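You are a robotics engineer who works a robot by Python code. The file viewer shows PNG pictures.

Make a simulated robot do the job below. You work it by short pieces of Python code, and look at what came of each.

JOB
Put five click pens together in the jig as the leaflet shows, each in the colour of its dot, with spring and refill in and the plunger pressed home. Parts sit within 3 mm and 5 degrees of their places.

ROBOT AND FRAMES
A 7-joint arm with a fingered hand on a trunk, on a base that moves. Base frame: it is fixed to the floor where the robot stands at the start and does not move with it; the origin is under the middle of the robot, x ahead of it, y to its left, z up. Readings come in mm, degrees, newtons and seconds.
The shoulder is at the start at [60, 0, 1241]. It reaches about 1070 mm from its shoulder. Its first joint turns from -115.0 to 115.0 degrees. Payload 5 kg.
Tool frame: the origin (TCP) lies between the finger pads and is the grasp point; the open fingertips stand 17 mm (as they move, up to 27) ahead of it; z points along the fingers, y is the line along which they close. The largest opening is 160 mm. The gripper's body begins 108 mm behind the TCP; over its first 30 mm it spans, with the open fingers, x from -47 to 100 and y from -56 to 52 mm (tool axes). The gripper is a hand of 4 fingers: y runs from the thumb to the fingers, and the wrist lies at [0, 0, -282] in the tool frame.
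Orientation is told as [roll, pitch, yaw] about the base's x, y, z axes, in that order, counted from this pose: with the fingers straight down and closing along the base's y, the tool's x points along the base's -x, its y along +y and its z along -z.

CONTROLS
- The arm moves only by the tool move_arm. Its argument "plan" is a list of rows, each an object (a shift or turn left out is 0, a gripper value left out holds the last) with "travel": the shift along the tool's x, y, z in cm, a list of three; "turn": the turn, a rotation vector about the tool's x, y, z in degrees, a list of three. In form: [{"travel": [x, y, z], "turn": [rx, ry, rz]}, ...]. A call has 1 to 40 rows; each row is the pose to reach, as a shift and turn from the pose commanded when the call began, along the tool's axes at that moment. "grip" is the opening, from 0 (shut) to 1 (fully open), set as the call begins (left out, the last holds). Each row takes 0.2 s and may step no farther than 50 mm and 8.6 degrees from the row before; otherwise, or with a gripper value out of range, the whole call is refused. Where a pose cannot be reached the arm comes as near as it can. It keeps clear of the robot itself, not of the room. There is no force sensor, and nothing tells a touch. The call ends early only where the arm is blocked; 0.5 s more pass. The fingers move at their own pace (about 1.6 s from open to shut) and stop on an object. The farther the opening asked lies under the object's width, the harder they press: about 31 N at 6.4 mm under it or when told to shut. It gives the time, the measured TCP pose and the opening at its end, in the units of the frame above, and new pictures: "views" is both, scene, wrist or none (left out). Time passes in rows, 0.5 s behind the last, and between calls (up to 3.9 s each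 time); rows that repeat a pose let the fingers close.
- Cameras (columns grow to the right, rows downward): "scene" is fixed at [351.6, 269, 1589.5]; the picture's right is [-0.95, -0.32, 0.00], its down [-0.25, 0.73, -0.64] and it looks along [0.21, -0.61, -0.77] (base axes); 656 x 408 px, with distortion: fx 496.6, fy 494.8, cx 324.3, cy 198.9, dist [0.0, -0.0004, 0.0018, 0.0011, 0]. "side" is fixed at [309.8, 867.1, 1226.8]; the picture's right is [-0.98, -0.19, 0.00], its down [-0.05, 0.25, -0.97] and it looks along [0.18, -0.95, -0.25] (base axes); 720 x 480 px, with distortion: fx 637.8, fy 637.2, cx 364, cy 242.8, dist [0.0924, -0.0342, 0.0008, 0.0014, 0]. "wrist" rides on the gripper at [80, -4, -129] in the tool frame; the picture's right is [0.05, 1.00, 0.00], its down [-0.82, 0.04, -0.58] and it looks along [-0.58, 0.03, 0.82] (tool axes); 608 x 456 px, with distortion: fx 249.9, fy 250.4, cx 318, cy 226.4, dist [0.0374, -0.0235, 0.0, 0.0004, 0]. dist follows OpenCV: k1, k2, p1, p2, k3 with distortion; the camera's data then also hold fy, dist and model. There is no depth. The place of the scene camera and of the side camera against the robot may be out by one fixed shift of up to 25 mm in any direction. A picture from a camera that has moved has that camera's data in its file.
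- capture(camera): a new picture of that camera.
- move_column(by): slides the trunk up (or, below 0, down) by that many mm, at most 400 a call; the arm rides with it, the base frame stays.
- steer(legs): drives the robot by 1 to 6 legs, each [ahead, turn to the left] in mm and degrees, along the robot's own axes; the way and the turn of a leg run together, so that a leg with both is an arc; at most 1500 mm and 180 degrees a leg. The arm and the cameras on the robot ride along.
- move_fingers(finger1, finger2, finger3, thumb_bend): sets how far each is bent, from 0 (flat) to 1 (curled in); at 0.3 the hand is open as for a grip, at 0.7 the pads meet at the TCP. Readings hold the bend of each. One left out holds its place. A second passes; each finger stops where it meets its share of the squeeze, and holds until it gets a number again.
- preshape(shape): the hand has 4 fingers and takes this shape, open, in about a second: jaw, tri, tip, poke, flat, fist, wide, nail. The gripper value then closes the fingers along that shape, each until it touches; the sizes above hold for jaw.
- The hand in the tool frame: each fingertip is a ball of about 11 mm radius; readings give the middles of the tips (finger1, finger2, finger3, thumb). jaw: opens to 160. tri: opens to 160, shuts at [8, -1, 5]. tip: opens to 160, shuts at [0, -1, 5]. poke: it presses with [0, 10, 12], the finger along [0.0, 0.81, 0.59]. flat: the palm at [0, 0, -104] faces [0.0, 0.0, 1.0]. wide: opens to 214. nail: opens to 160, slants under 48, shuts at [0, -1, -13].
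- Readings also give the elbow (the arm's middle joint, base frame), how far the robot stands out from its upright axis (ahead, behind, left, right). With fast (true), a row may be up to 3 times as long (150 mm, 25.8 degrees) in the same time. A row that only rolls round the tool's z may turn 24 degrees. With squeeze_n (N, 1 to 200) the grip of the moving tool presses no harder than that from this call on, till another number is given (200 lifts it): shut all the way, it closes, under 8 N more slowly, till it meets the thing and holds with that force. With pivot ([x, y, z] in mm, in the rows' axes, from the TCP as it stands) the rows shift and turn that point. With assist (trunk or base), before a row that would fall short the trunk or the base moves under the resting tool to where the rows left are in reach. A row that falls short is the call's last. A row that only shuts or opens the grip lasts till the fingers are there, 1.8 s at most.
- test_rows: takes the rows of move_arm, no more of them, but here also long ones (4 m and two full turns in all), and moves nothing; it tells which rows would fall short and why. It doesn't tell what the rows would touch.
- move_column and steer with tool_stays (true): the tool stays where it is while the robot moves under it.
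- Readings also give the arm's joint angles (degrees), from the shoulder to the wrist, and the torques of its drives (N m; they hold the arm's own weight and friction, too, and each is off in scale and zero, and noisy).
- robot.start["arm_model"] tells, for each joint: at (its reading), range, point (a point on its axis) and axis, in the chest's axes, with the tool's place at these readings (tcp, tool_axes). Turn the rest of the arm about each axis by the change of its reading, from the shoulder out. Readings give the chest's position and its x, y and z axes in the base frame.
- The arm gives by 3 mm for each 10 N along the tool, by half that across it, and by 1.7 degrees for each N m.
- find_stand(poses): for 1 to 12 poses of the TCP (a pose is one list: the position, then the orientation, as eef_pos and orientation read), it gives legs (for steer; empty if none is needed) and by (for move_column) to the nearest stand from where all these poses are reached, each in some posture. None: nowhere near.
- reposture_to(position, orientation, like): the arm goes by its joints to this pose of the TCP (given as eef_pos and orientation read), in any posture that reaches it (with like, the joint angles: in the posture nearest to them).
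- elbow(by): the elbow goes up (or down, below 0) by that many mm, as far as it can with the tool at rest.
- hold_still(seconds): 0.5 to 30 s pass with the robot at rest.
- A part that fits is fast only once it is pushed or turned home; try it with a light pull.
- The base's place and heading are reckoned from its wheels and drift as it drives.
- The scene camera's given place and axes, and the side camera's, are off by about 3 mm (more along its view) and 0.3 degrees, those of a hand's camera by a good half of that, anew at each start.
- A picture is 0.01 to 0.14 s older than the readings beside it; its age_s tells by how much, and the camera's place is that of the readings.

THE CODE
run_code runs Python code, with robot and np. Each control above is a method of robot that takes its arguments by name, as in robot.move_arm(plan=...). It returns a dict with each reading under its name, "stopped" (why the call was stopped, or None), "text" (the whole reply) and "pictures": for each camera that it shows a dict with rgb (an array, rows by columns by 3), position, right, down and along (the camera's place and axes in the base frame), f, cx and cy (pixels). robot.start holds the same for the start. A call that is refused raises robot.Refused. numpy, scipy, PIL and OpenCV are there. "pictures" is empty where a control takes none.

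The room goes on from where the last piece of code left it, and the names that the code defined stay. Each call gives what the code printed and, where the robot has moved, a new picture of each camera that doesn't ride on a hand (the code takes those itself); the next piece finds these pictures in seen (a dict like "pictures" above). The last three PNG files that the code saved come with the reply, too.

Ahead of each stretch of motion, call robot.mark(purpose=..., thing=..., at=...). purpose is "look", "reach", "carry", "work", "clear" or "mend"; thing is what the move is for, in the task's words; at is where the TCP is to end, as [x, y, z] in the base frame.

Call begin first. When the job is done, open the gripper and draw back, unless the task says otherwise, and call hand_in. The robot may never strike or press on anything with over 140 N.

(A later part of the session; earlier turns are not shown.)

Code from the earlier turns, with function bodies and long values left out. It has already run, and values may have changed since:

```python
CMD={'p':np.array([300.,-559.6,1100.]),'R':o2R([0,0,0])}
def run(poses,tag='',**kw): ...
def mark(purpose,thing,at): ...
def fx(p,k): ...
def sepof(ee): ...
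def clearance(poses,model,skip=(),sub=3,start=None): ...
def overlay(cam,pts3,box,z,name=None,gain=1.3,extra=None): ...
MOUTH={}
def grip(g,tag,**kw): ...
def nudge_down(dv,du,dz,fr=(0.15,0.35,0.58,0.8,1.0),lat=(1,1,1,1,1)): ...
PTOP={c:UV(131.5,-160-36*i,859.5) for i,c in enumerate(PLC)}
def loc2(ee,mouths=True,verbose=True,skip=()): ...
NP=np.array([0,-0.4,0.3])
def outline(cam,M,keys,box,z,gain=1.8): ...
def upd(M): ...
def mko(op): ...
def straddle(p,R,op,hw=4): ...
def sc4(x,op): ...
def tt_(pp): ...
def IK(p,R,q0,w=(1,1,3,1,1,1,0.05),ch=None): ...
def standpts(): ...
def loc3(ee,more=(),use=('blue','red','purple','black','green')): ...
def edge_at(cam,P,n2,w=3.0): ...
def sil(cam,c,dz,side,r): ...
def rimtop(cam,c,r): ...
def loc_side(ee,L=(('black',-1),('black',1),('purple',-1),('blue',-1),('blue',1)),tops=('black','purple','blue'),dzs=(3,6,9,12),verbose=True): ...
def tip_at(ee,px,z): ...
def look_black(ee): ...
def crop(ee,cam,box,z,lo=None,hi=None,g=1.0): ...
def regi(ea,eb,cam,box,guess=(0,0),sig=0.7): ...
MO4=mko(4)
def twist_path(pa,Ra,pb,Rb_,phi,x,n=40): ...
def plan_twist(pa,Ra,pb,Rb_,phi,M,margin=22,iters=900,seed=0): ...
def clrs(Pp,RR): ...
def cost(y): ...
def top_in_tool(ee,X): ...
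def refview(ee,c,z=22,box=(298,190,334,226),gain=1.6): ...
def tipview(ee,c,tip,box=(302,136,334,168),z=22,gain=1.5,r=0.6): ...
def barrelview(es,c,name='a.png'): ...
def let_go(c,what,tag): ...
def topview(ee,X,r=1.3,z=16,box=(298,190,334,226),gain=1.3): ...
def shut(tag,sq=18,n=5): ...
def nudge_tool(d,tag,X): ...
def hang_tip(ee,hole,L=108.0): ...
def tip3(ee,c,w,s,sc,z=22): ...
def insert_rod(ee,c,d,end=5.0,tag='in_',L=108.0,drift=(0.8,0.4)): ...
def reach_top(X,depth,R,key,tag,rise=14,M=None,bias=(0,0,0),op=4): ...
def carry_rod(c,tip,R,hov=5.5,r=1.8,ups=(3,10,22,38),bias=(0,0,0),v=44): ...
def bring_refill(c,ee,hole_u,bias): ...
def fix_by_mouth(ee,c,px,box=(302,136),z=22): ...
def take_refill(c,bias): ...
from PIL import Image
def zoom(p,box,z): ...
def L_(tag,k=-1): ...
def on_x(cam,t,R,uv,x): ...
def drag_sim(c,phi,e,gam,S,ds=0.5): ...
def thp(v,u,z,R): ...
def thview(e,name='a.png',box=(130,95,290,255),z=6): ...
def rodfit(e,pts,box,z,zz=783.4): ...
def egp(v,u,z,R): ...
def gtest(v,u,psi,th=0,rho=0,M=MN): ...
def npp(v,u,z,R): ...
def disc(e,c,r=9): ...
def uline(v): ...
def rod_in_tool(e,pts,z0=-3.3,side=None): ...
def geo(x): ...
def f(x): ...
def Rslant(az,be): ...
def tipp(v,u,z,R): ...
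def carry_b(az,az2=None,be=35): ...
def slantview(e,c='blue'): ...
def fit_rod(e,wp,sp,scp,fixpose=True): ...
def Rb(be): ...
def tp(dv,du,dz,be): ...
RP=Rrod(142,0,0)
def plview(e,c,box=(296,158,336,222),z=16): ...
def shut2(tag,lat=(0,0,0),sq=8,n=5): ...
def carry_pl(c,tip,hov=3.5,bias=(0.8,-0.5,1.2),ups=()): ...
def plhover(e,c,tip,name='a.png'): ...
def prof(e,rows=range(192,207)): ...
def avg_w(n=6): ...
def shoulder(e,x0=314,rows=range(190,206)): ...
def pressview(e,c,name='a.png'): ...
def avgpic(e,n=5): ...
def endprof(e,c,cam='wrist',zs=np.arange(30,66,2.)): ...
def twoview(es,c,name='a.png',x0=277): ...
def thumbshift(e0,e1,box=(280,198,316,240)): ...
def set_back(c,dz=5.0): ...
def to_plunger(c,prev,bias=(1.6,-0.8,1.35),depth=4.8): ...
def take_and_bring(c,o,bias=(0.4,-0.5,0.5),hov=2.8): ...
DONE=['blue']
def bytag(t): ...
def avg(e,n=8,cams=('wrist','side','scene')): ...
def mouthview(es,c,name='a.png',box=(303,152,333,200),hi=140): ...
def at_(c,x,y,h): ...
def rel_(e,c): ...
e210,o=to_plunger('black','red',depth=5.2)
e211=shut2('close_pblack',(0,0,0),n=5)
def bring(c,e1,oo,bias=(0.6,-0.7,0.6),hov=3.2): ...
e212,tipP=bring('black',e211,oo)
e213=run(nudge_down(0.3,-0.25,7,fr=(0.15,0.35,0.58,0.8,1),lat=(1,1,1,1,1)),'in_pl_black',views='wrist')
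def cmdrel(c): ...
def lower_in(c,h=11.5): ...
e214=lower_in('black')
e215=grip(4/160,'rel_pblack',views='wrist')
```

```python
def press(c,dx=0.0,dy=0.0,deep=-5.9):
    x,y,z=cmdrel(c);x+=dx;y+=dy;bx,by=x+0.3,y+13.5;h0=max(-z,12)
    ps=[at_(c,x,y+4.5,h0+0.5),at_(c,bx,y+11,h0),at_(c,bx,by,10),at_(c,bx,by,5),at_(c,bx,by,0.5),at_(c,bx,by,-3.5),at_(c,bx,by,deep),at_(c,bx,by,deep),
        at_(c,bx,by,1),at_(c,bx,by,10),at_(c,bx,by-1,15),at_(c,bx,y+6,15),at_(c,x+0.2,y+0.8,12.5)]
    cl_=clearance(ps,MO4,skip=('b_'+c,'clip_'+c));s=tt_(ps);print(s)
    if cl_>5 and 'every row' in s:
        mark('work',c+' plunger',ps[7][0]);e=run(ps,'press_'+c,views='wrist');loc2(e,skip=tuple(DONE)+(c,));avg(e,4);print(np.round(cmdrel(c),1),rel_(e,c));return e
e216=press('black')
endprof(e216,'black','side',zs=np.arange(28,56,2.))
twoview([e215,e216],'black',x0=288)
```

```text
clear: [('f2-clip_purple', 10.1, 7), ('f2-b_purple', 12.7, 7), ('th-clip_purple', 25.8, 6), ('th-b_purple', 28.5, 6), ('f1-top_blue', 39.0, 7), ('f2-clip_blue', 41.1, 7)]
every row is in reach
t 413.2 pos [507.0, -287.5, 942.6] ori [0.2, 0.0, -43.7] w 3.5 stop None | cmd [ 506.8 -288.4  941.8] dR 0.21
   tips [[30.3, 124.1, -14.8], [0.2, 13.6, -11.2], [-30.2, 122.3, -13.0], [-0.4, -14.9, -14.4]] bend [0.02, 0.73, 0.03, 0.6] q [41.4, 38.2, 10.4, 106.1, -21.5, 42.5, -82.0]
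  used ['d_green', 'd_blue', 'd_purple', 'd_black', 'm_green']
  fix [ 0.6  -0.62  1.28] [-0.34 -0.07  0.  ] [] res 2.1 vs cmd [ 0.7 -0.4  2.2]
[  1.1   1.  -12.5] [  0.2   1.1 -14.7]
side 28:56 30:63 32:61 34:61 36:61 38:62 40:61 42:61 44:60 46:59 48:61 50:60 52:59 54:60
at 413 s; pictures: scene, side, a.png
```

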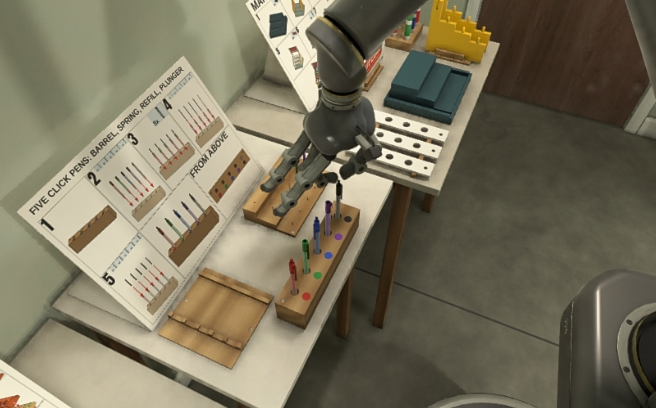

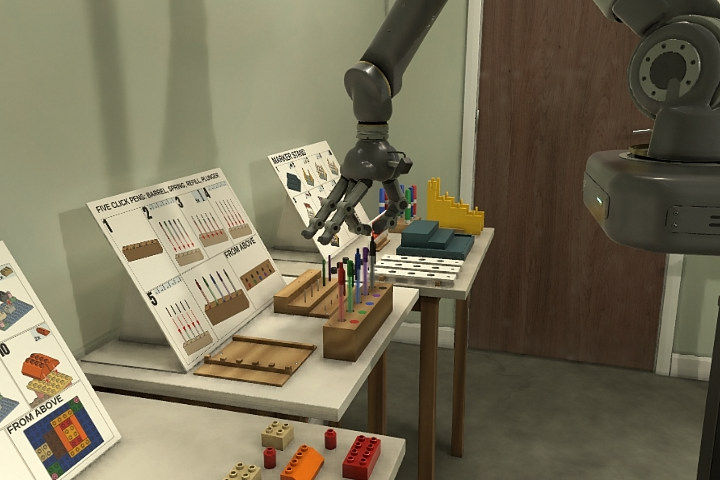

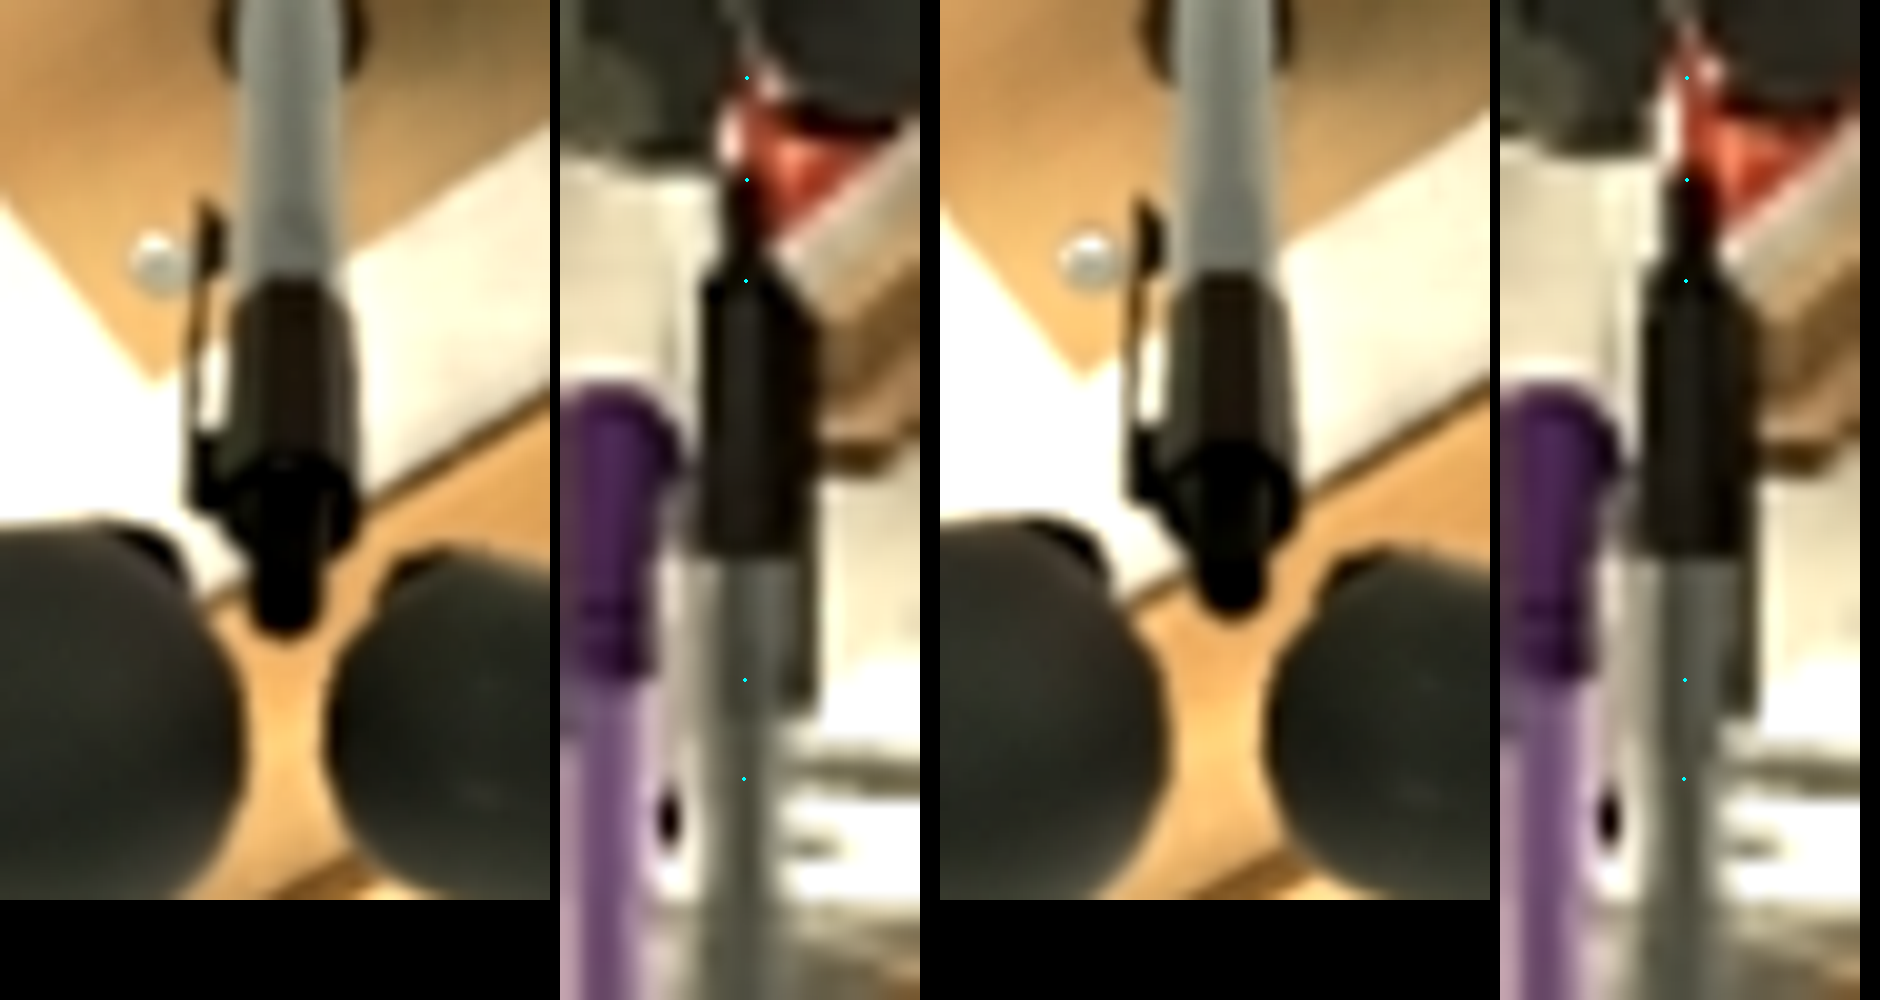

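```python
def pull_check(c,dx=0,dy=0,h=3.6,cx=None):
    x,y,z=cmdrel(c);x1,y1=x+dx,y+dy
    ea=run([at_(c,x1,y1,(-z+h)/2+1),at_(c,x1,y1,h)],'down_try_'+c,views='wrist');avg(ea,3,('wrist','side'))
    x2,y2=cx if cx else (x1,y1)
    eb=run([at_(c,x1,y1,h)]*4+[at_(c,(x1+x2)/2,(y1+y2)/2,h+2.4),at_(c,x2,y2,h+5.2)],'pull_'+c,views='wrist',grip=0,squeeze_n=8);loc2(eb,skip=tuple(DONE)+(c,));avg(eb,4,('wrist','side'))
    print(rel_(eb,c),sepof(eb));twoview([ea,eb],c,x0=288);return ea,eb
e217,e218=pull_check('black',0,0.3)
```

```text
t 414.2 pos [507.1, -288.4, 932.0] ori [0.2, 0.0, -43.7] w 3.5 stop None | cmd [ 507.  -288.1  932.9] dR 0.21
   tips [[30.3, 124.1, -14.8], [0.2, 13.6, -11.2], [-30.2, 122.3, -13.0], [-0.4, -14.9, -14.4]] bend [0.02, 0.73, 0.03, 0.6] q [41.2, 39.3, 10.2, 106.0, -21.5, 41.4, -81.5]
t 415.9 pos [506.1, -288.9, 938.5] ori [0.2, 0.0, -43.7] w 0.0 stop None | cmd [ 507.  -288.1  938.1] dR 0.21
   tips [[29.4, 101.7, 0.5], [-0.3, 9.5, -11.7], [-30.7, 107.9, -0.4], [0.4, -12.9, -14.4]] bend [0.2, 0.75, 0.16, 0.85] q [41.3, 38.6, 10.3, 106.0, -21.5, 42.1, -81.8]
  used ['d_green', 'd_blue', 'd_purple', 'd_black', 'm_green']
  fix [ 1.21 -0.36  2.15] [-0.29 -0.09  0.  ] [] res 2.7 vs cmd [ 0.4 -1.3  2.4]
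[ -0.    0.5 -11.2] 22.572992712531494
at 416 s; pictures: scene, side, a.png
```

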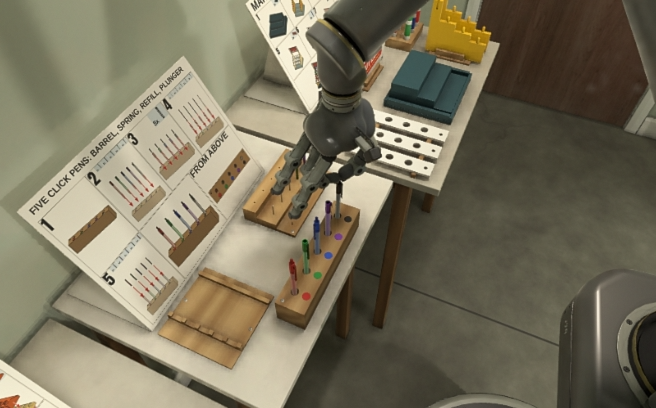

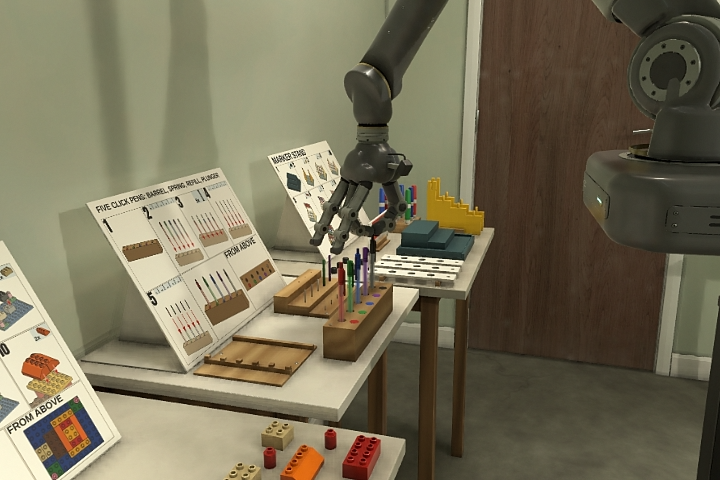

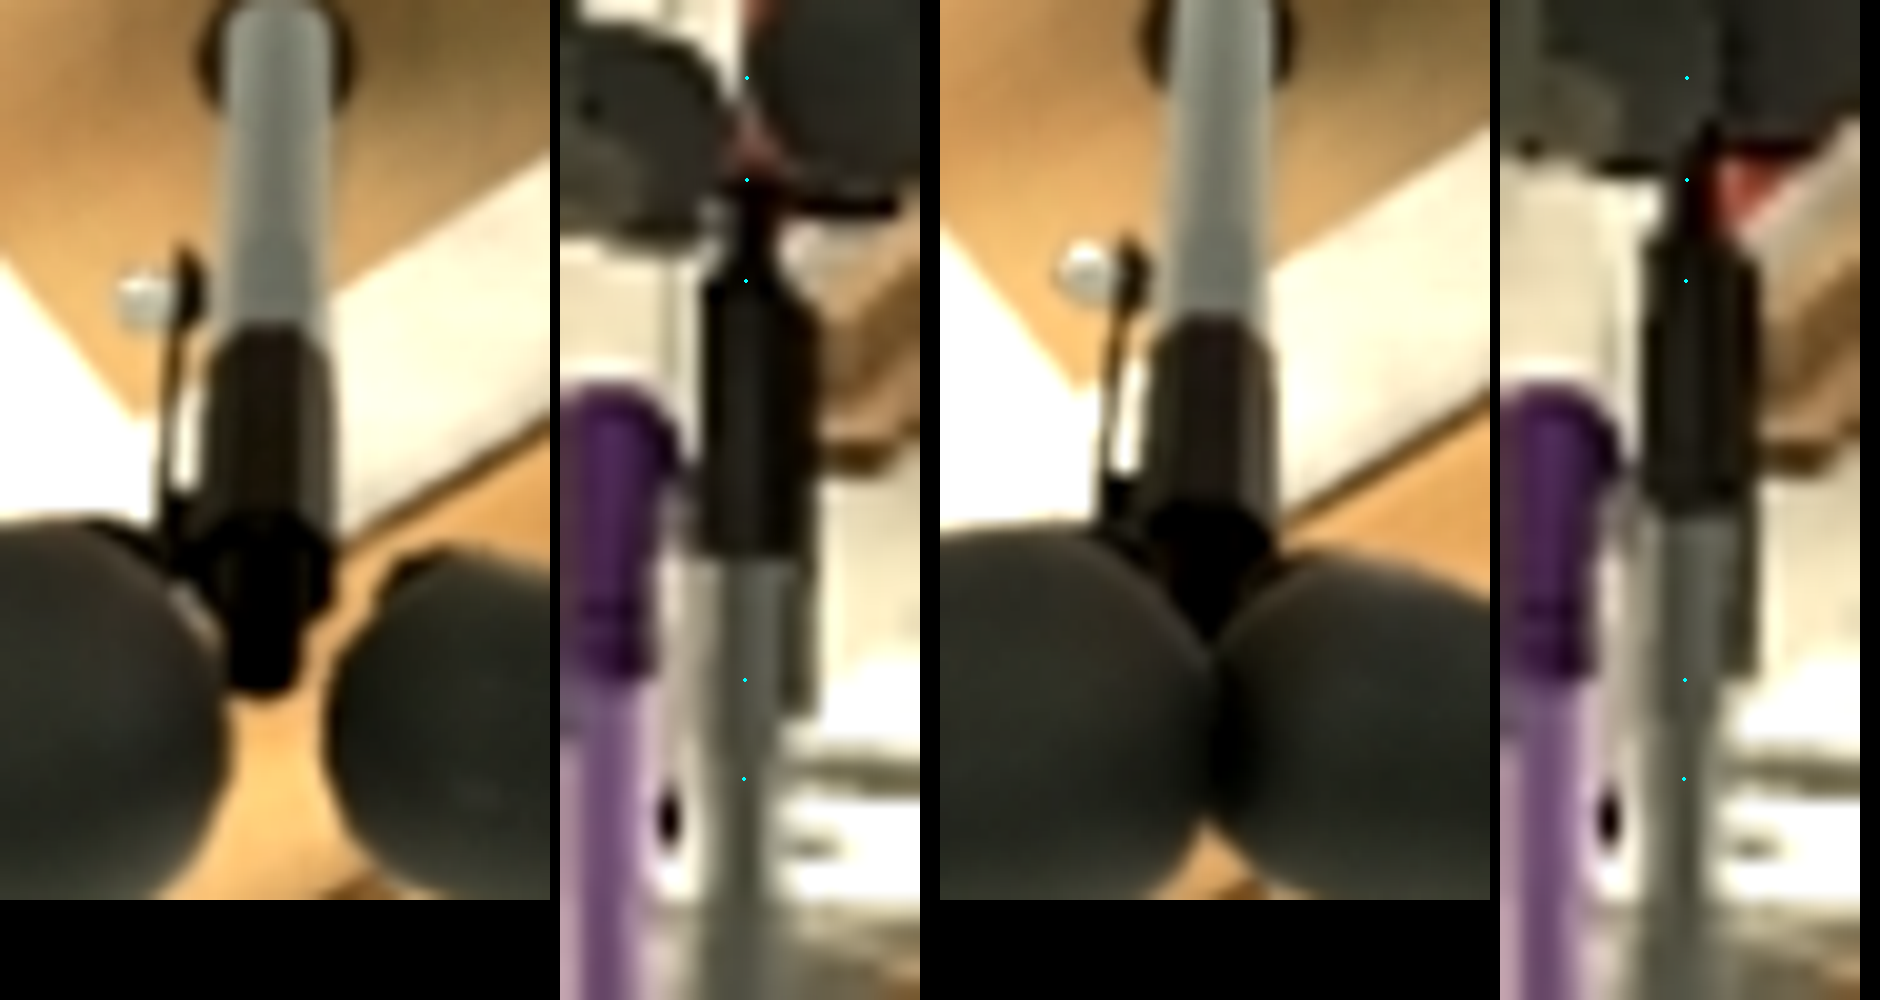

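```python
e219=set_back('black',5.2);DONE.append('black')
e220,o=to_plunger('green','black',depth=5.2)
avg(e220,3,('side','wrist'))
C=fx(e220['pictures']['side'],'D');overlay(C,None,(290,230,400,360),7,'b.png',gain=1.2,extra=np.array([MOUTH[c]+[0,0,z] for c in MOUTH for z in(0,10)]))
ims=[crop(e,'wrist',(296,165,338,245),11,0,130) for e in(e210,e211,e220)]
S=Image.new('RGB',(sum(i.width for i in ims),ims[0].height));x=0
for i in ims:S.paste(i,(x,0));x+=i.width
S.save('a.png')
```

```text
t 417.1 pos [507.4, -290.7, 933.0] ori [0.2, 0.0, -43.7] w 0.0 stop None | cmd [ 507.  -288.1  932.9] dR 0.21
   tips [[29.7, 99.3, 2.8], [-0.3, 9.5, -11.7], [-30.0, 99.2, 2.6], [0.4, -12.9, -14.4]] bend [0.23, 0.75, 0.24, 0.85] q [41.2, 39.3, 10.2, 105.9, -21.5, 41.4, -81.5]
  best len 176 clr 12.4 wrist 532
  clear: [('th-p_purple', 10.5, 8), ('th-top_black', 13.3, 0), ('f2-top_black', 14.3, 0), ('f3-leaflet', 16.3, 8), ('th-clip_black', 21.4, 0), ('f2-clip_black', 21.6, 0)]
12 every row is in reach
t 420.2 pos [628.9, -386.9, 852.7] ori [0.2, 0.0, -43.7] w 3.9 stop None | cmd [ 628.1 -386.   853.2] dR 0.21
   tips [[29.9, 121.0, -12.0], [0.1, 13.3, -11.2], [-30.0, 124.3, -14.9], [0.2, -14.7, -13.2]] bend [0.03, 0.73, 0.02, 0.86] q [39.2, 65.0, 8.9, 66.9, -25.7, 57.0, -90.0]
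  fix [ 0.36 -1.45  0.31] [-0.02  0.    0.01] [] res 0.4 vs cmd [ 1.  -1.3 -0.3]
  used ['s1']
top in tool [-0.2   0.81 -6.82]
at 420 s; pictures: scene, side, b.png, a.png
```

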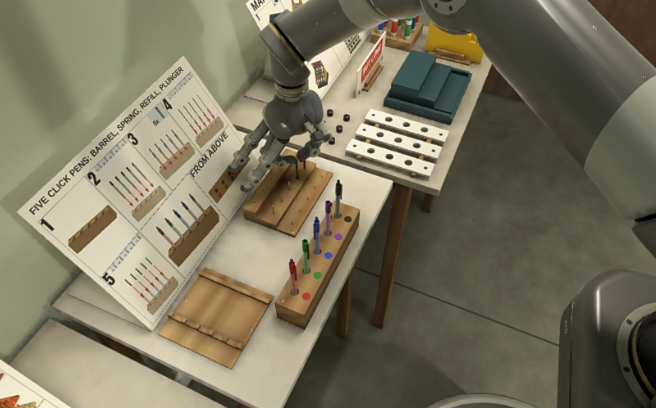

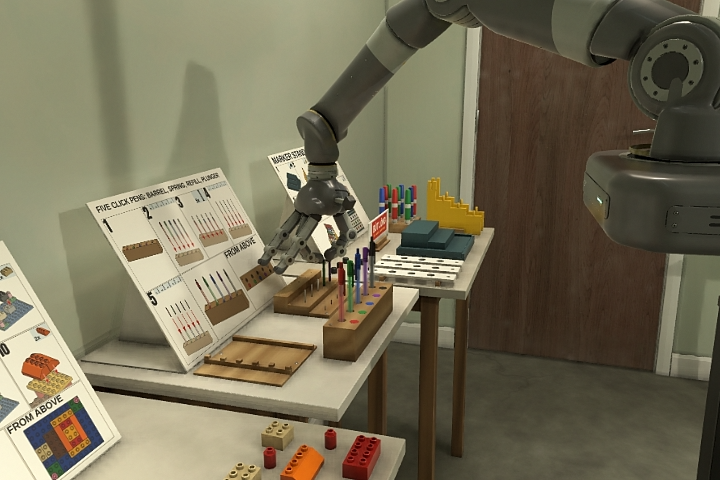

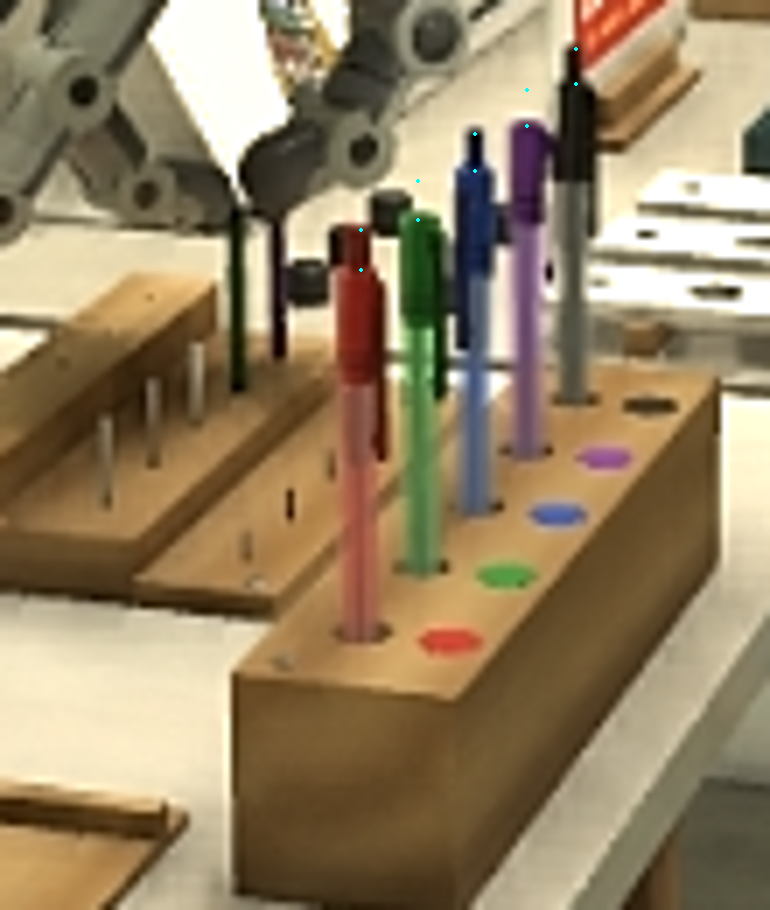

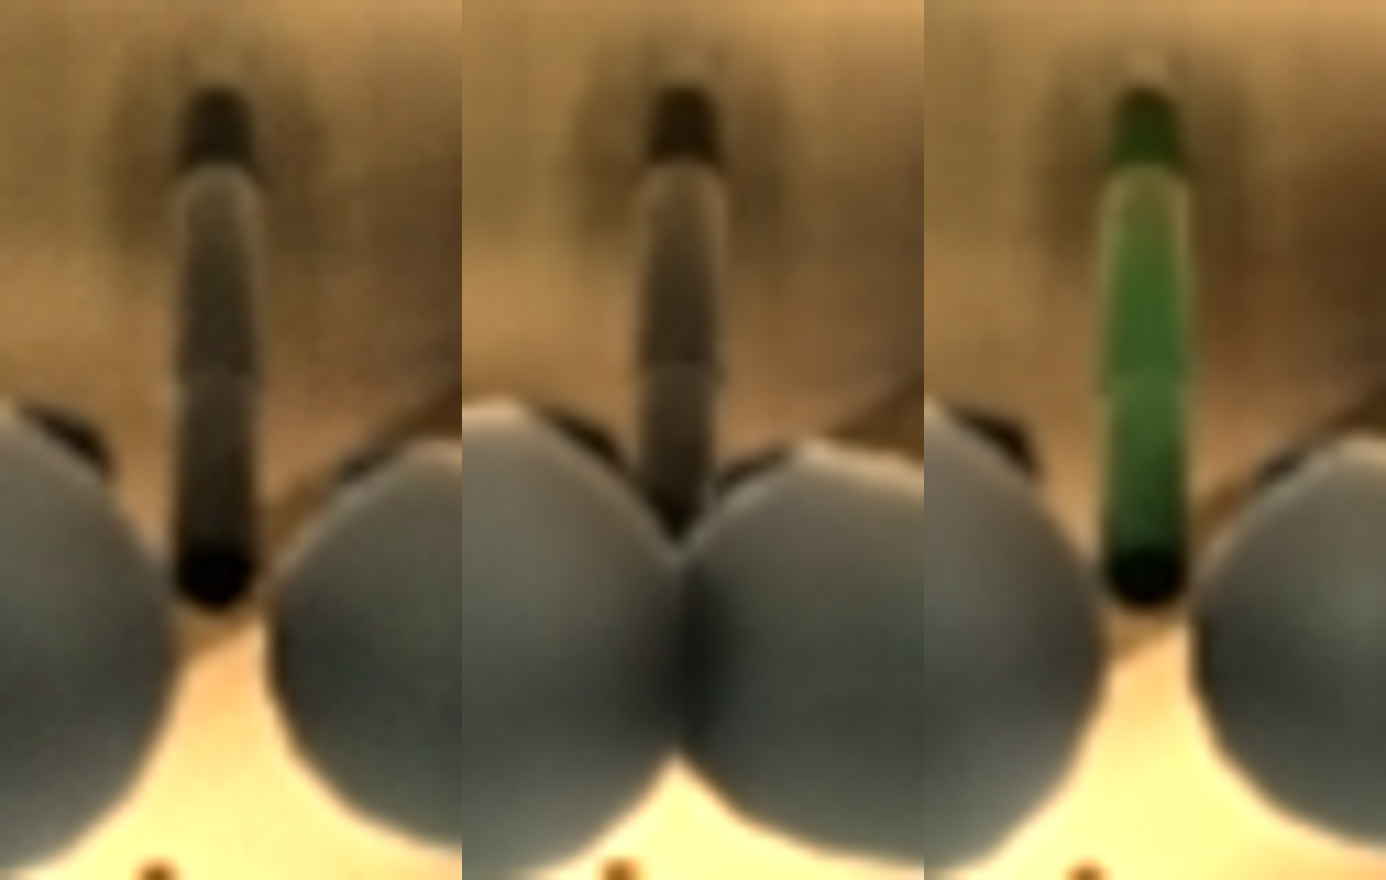

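```python
e221=shut2('close_pgreen',(0,0.3,0),n=5);oo=top_in_tool(e221,PTOP['green']);avg(e221,4,('wrist',));print(np.round(oo,2),shoulder(e221))
crop(e221,'wrist',(296,165,338,245),11,0,130).save('c.png')
if 20<sepof(e221)<24:
    oo=np.array([-0.4,0,-5.6]);e222,tipP=bring('green',e221,oo)
    mouthview([e222],'green','b.png',box=(301,156,331,204),hi=140)
```

```text
t 421.7 pos [628.7, -386.8, 853.2] ori [0.2, 0.0, -43.7] w 0.0 stop None | cmd [ 628.3 -385.8  853.2] dR 0.21
   tips [[29.8, 105.1, -0.6], [0.5, 8.9, -11.8], [-29.9, 105.0, -0.2], [-0.4, -12.2, -13.6]] bend [0.16, 0.75, 0.19, 0.86] q [39.2, 65.0, 8.9, 66.9, -25.7, 57.0, -90.0]
  fix [ 0.48 -1.75  0.32] [-0.02 -0.    0.02] [] res 0.4 vs cmd [ 0.7 -1.8  0.2]
  used ['s1']
sep 21.2
[-0.14  1.06 -6.34] (np.float64(197.95), np.float64(4.2))
  best len 284 clr 14.4 wrist 486
  clear: [('part-top_blue', 19.8, 8), ('part-clip_blue', 21.1, 8), ('part-b_blue', 23.2, 8), ('part-clip_green', 27.8, 8), ('part-b_green', 29.8, 8), ('part-clip_purple', 36.4, 6)]
18 every row is in reach
t 425.6 pos [520.3, -151.0, 985.5] ori [0.1, 0.0, -43.7] w 0.0 stop None | cmd [ 520.6 -151.   984.6] dR 0.11
   tips [[29.9, 101.1, 3.1], [0.0, 8.1, -11.7], [-30.0, 95.6, 4.3], [-0.4, -12.2, -13.6]] bend [0.19, 0.75, 0.27, 0.86] q [28.4, 28.7, 11.9, 115.1, -20.4, 42.9, -67.8]
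  used ['jig_screw', 'd_red', 'd_green']
  fix [ 1.54 -0.43  0.24] [-0.02 -0.03 -0.01] [] res 0.6 vs cmd [ 0.7 -0.6  1.7]
(np.float64(197.54), np.float64(2.9))
tip [0.2  0.19 4.32] sep 20.4
at 426 s; pictures: scene, side, c.png, a.png, b.png
```

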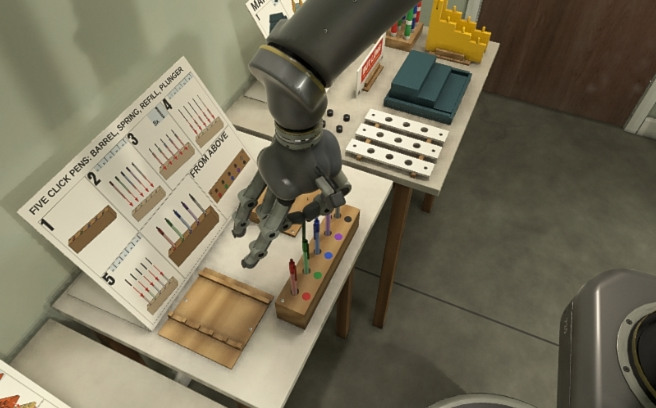

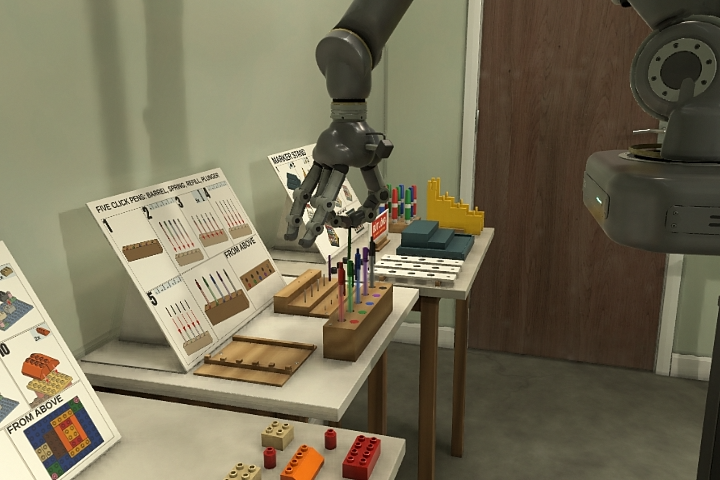

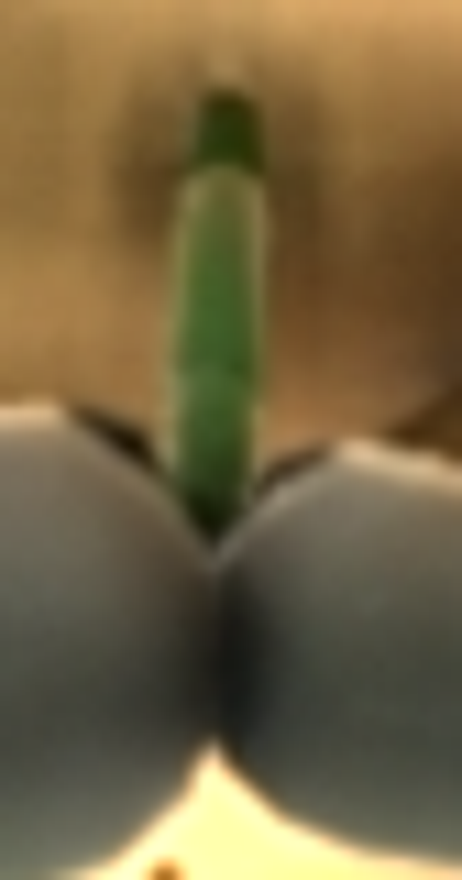

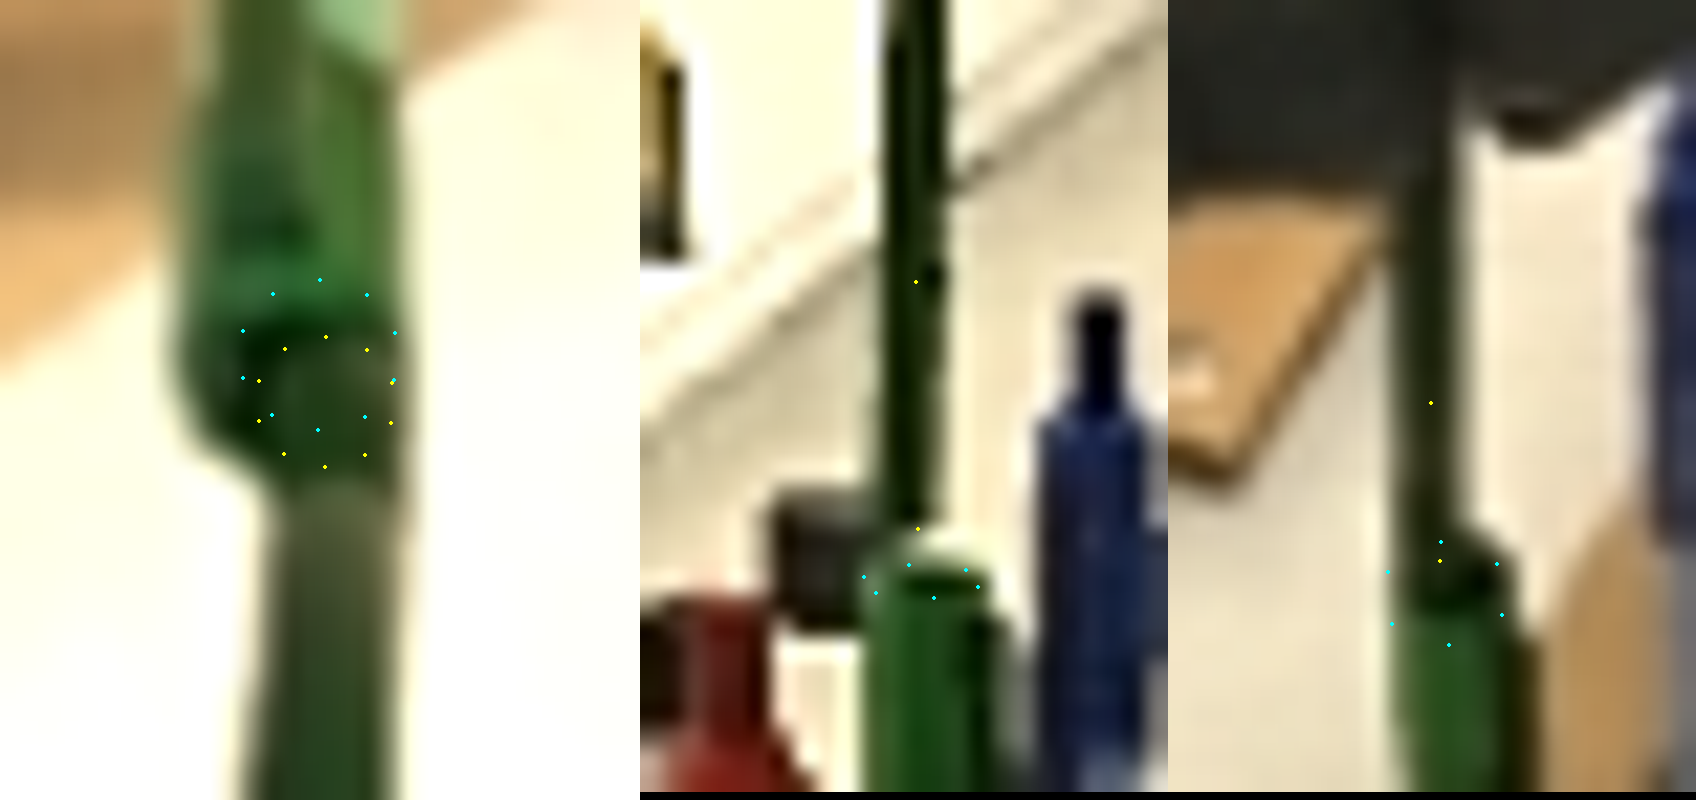

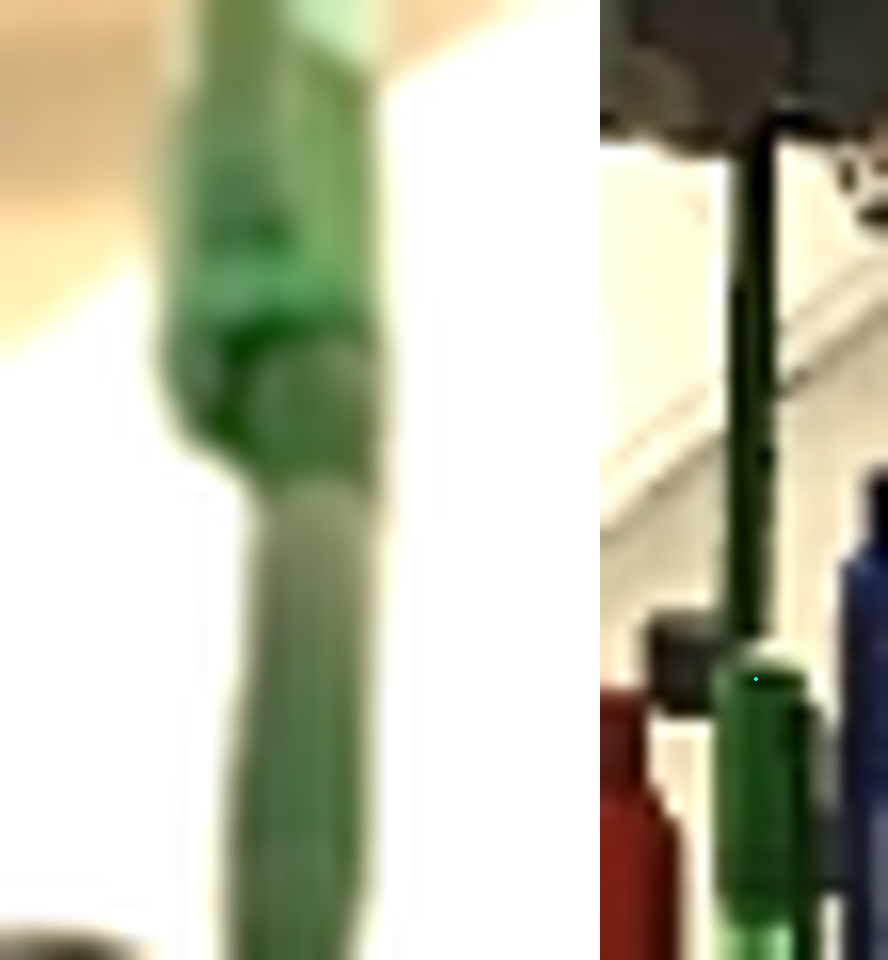

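```python
e223=run(nudge_down(-1.1,-1.5,2.4,fr=(0.3,0.7,1),lat=(0.7,1,1)),'near_pl_green',views='wrist');loc2(e223,skip=tuple(DONE)+('green',));avg(e223,6);print(shoulder(e223),np.round(RP.T@(e223['pose'][0]-e222['pose'][0]),2))
plhover(e223,'green',tipP);mouthview([e222,e223],'green','b.png',box=(301,156,331,204),hi=140)
```

```text
t 426.5 pos [520.9, -153.1, 982.9] ori [0.2, 0.0, -43.7] w 0.0 stop None | cmd [ 519.4 -152.3  982.2] dR 0.21
   tips [[29.9, 101.1, 3.1], [0.0, 8.1, -11.7], [-30.0, 95.6, 4.3], [-0.4, -12.2, -13.6]] bend [0.19, 0.75, 0.27, 0.86] q [28.5, 29.0, 11.9, 115.1, -20.4, 42.6, -67.9]
  used ['jig_screw', 'd_red', 'd_green']
  fix [ 0.72 -0.45  0.18] [-0.02 -0.03 -0.02] [] res 1.1 vs cmd [ 1.5 -0.8  0.9]
(np.float64(197.54), np.float64(2.4)) [-0.78 -1.51  3.17]
tip [-0.02 -1.45  1.15] sep 20.4
at 426 s; pictures: scene, side, a.png, b.png
```

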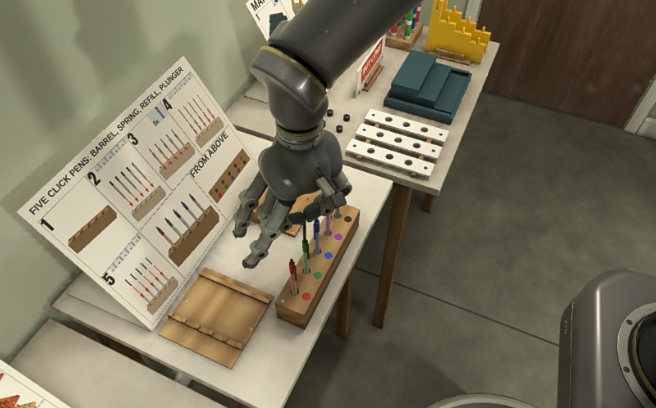

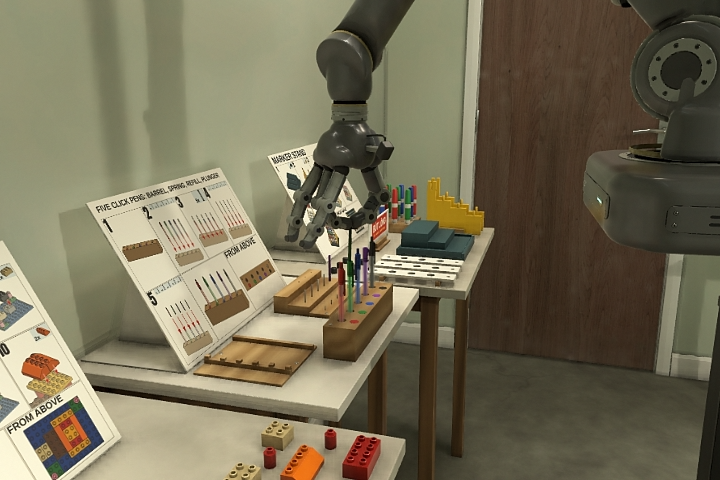

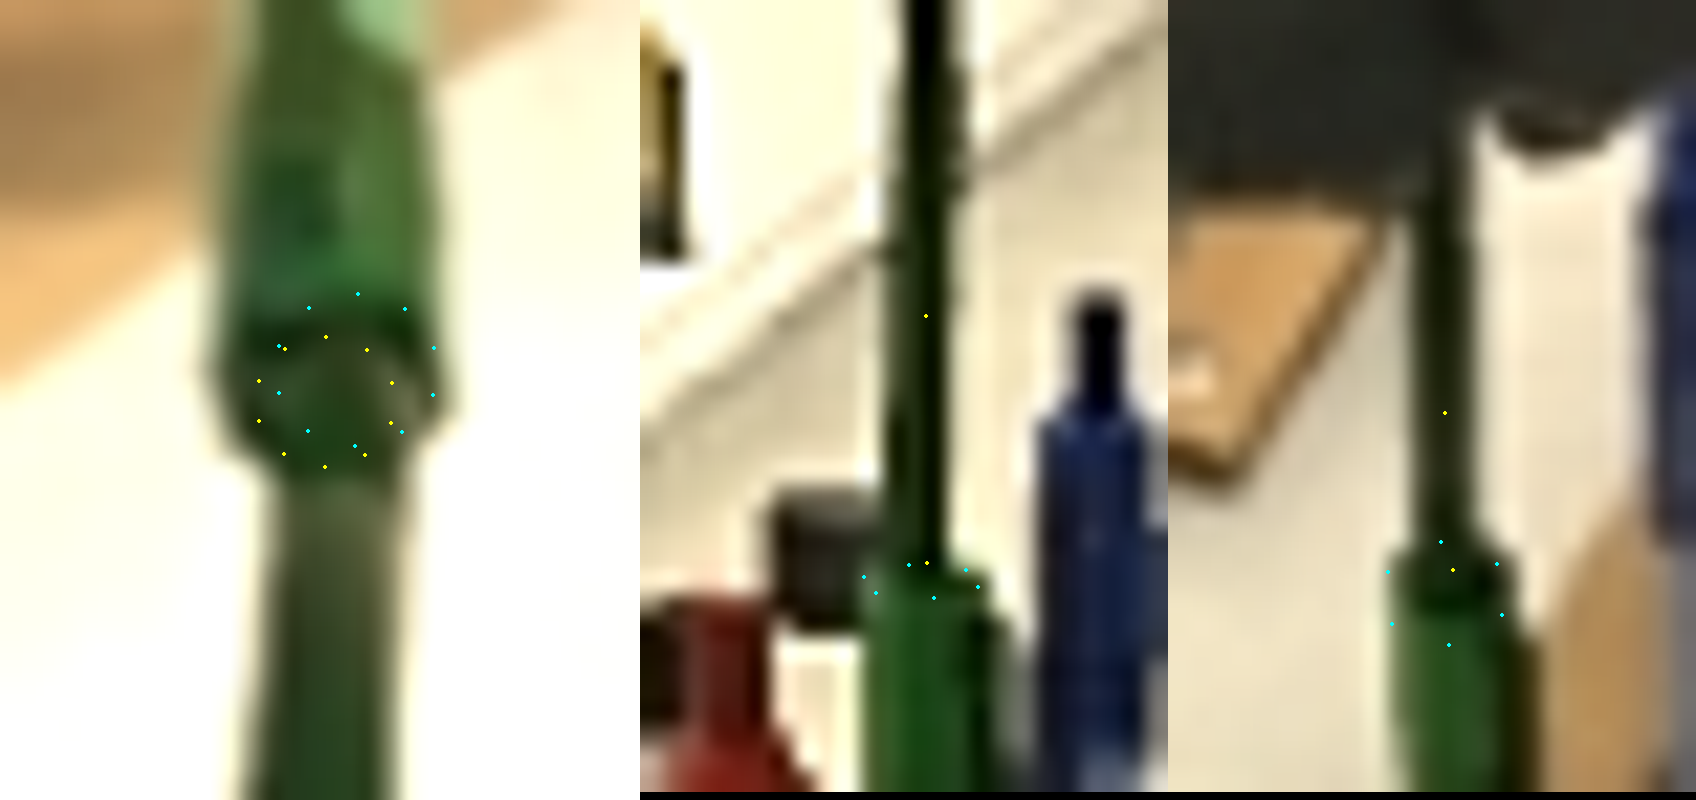

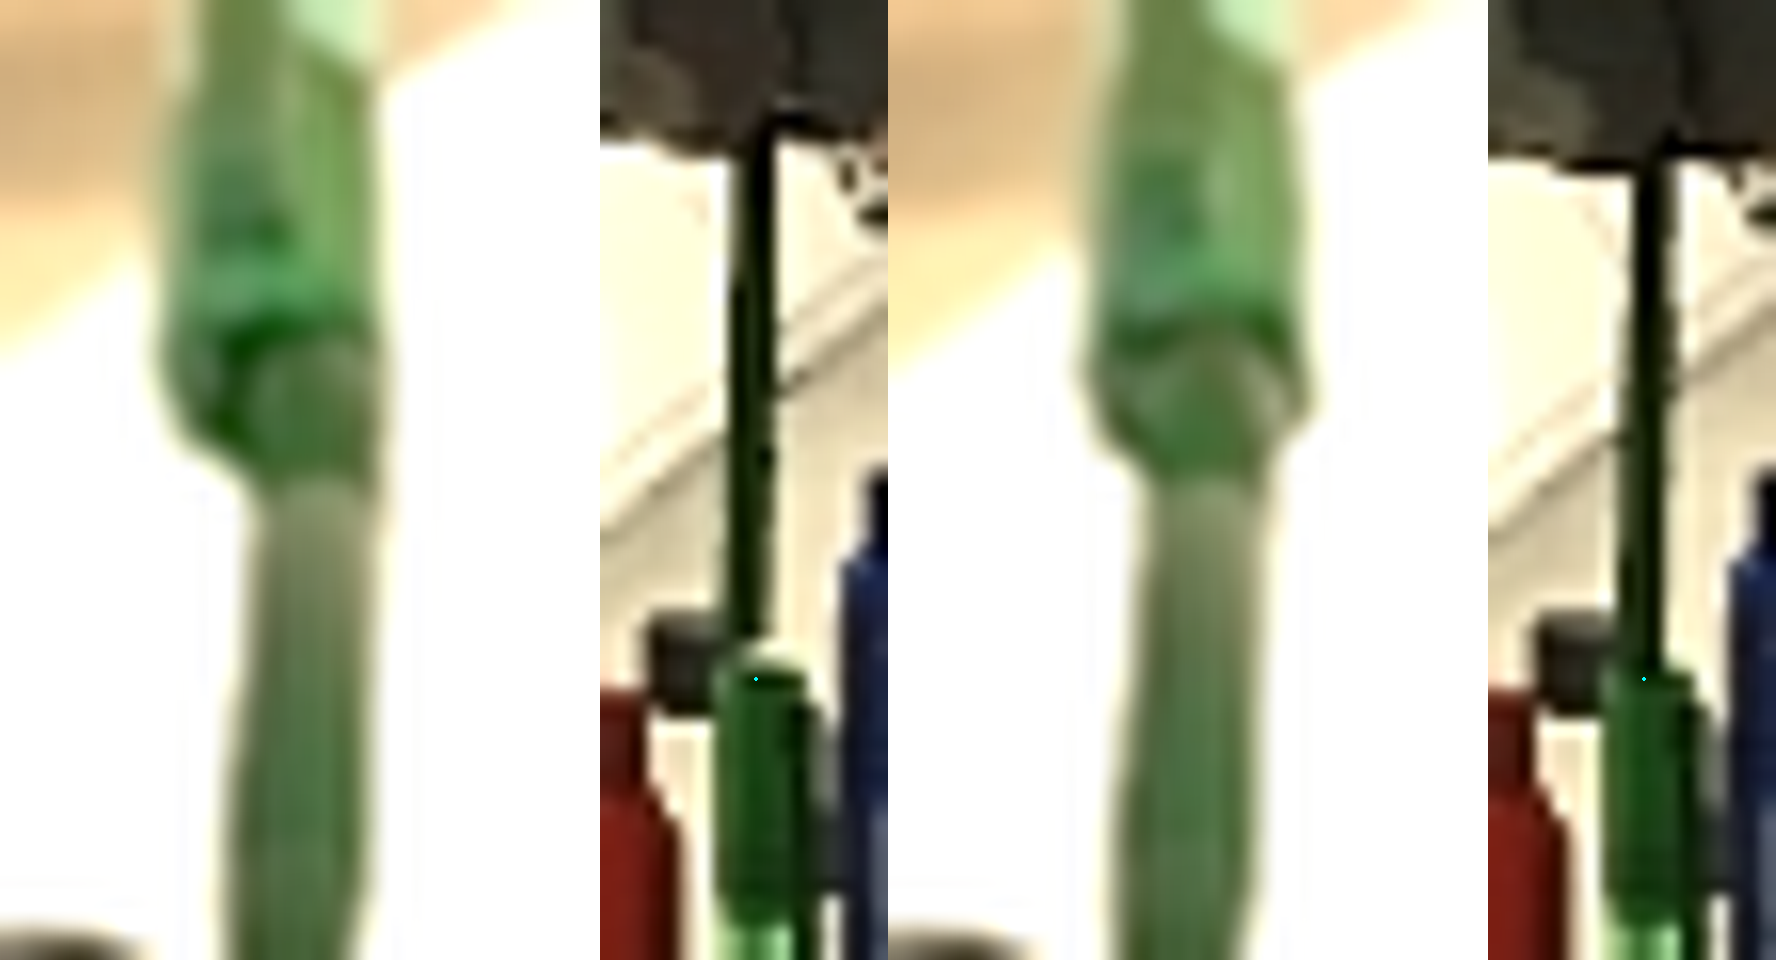

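```python
e224=run(nudge_down(-0.8,0.0,5.2,fr=(0.03,0.15,0.4,0.7,1),lat=(1,1,1,1,1)),'in_pl_green',views='wrist');loc2(e224,skip=tuple(DONE)+('green',));avg(e224,6);print(shoulder(e224),sepof(e224),np.round(RP.T@(e224['pose'][0]-e223['pose'][0]),2))
mouthview([e223,e224],'green','b.png',box=(301,156,331,204),hi=140)
```

```text
t 427.7 pos [519.0, -153.0, 977.9] ori [0.2, 0.0, -43.7] w 0.0 stop None | cmd [ 518.6 -152.3  977. ] dR 0.21
   tips [[29.9, 101.1, 3.1], [0.1, 8.6, -11.4], [-30.0, 95.6, 4.3], [-0.1, -11.3, -13.8]] bend [0.19, 0.75, 0.27, 0.85] q [28.5, 29.5, 11.7, 115.4, -20.3, 41.7, -67.6]
  used ['d_red']
  fix [ 1.16 -0.6   0.09] [-0.02 -0.03 -0.01] [] res 0.6 vs cmd [ 0.9 -0.9  0.8]
(np.float64(199.79), np.float64(2.8)) 20.045198926426245 [ 0.98 -0.93  5.3 ]
at 428 s; pictures: scene, side, b.png
```

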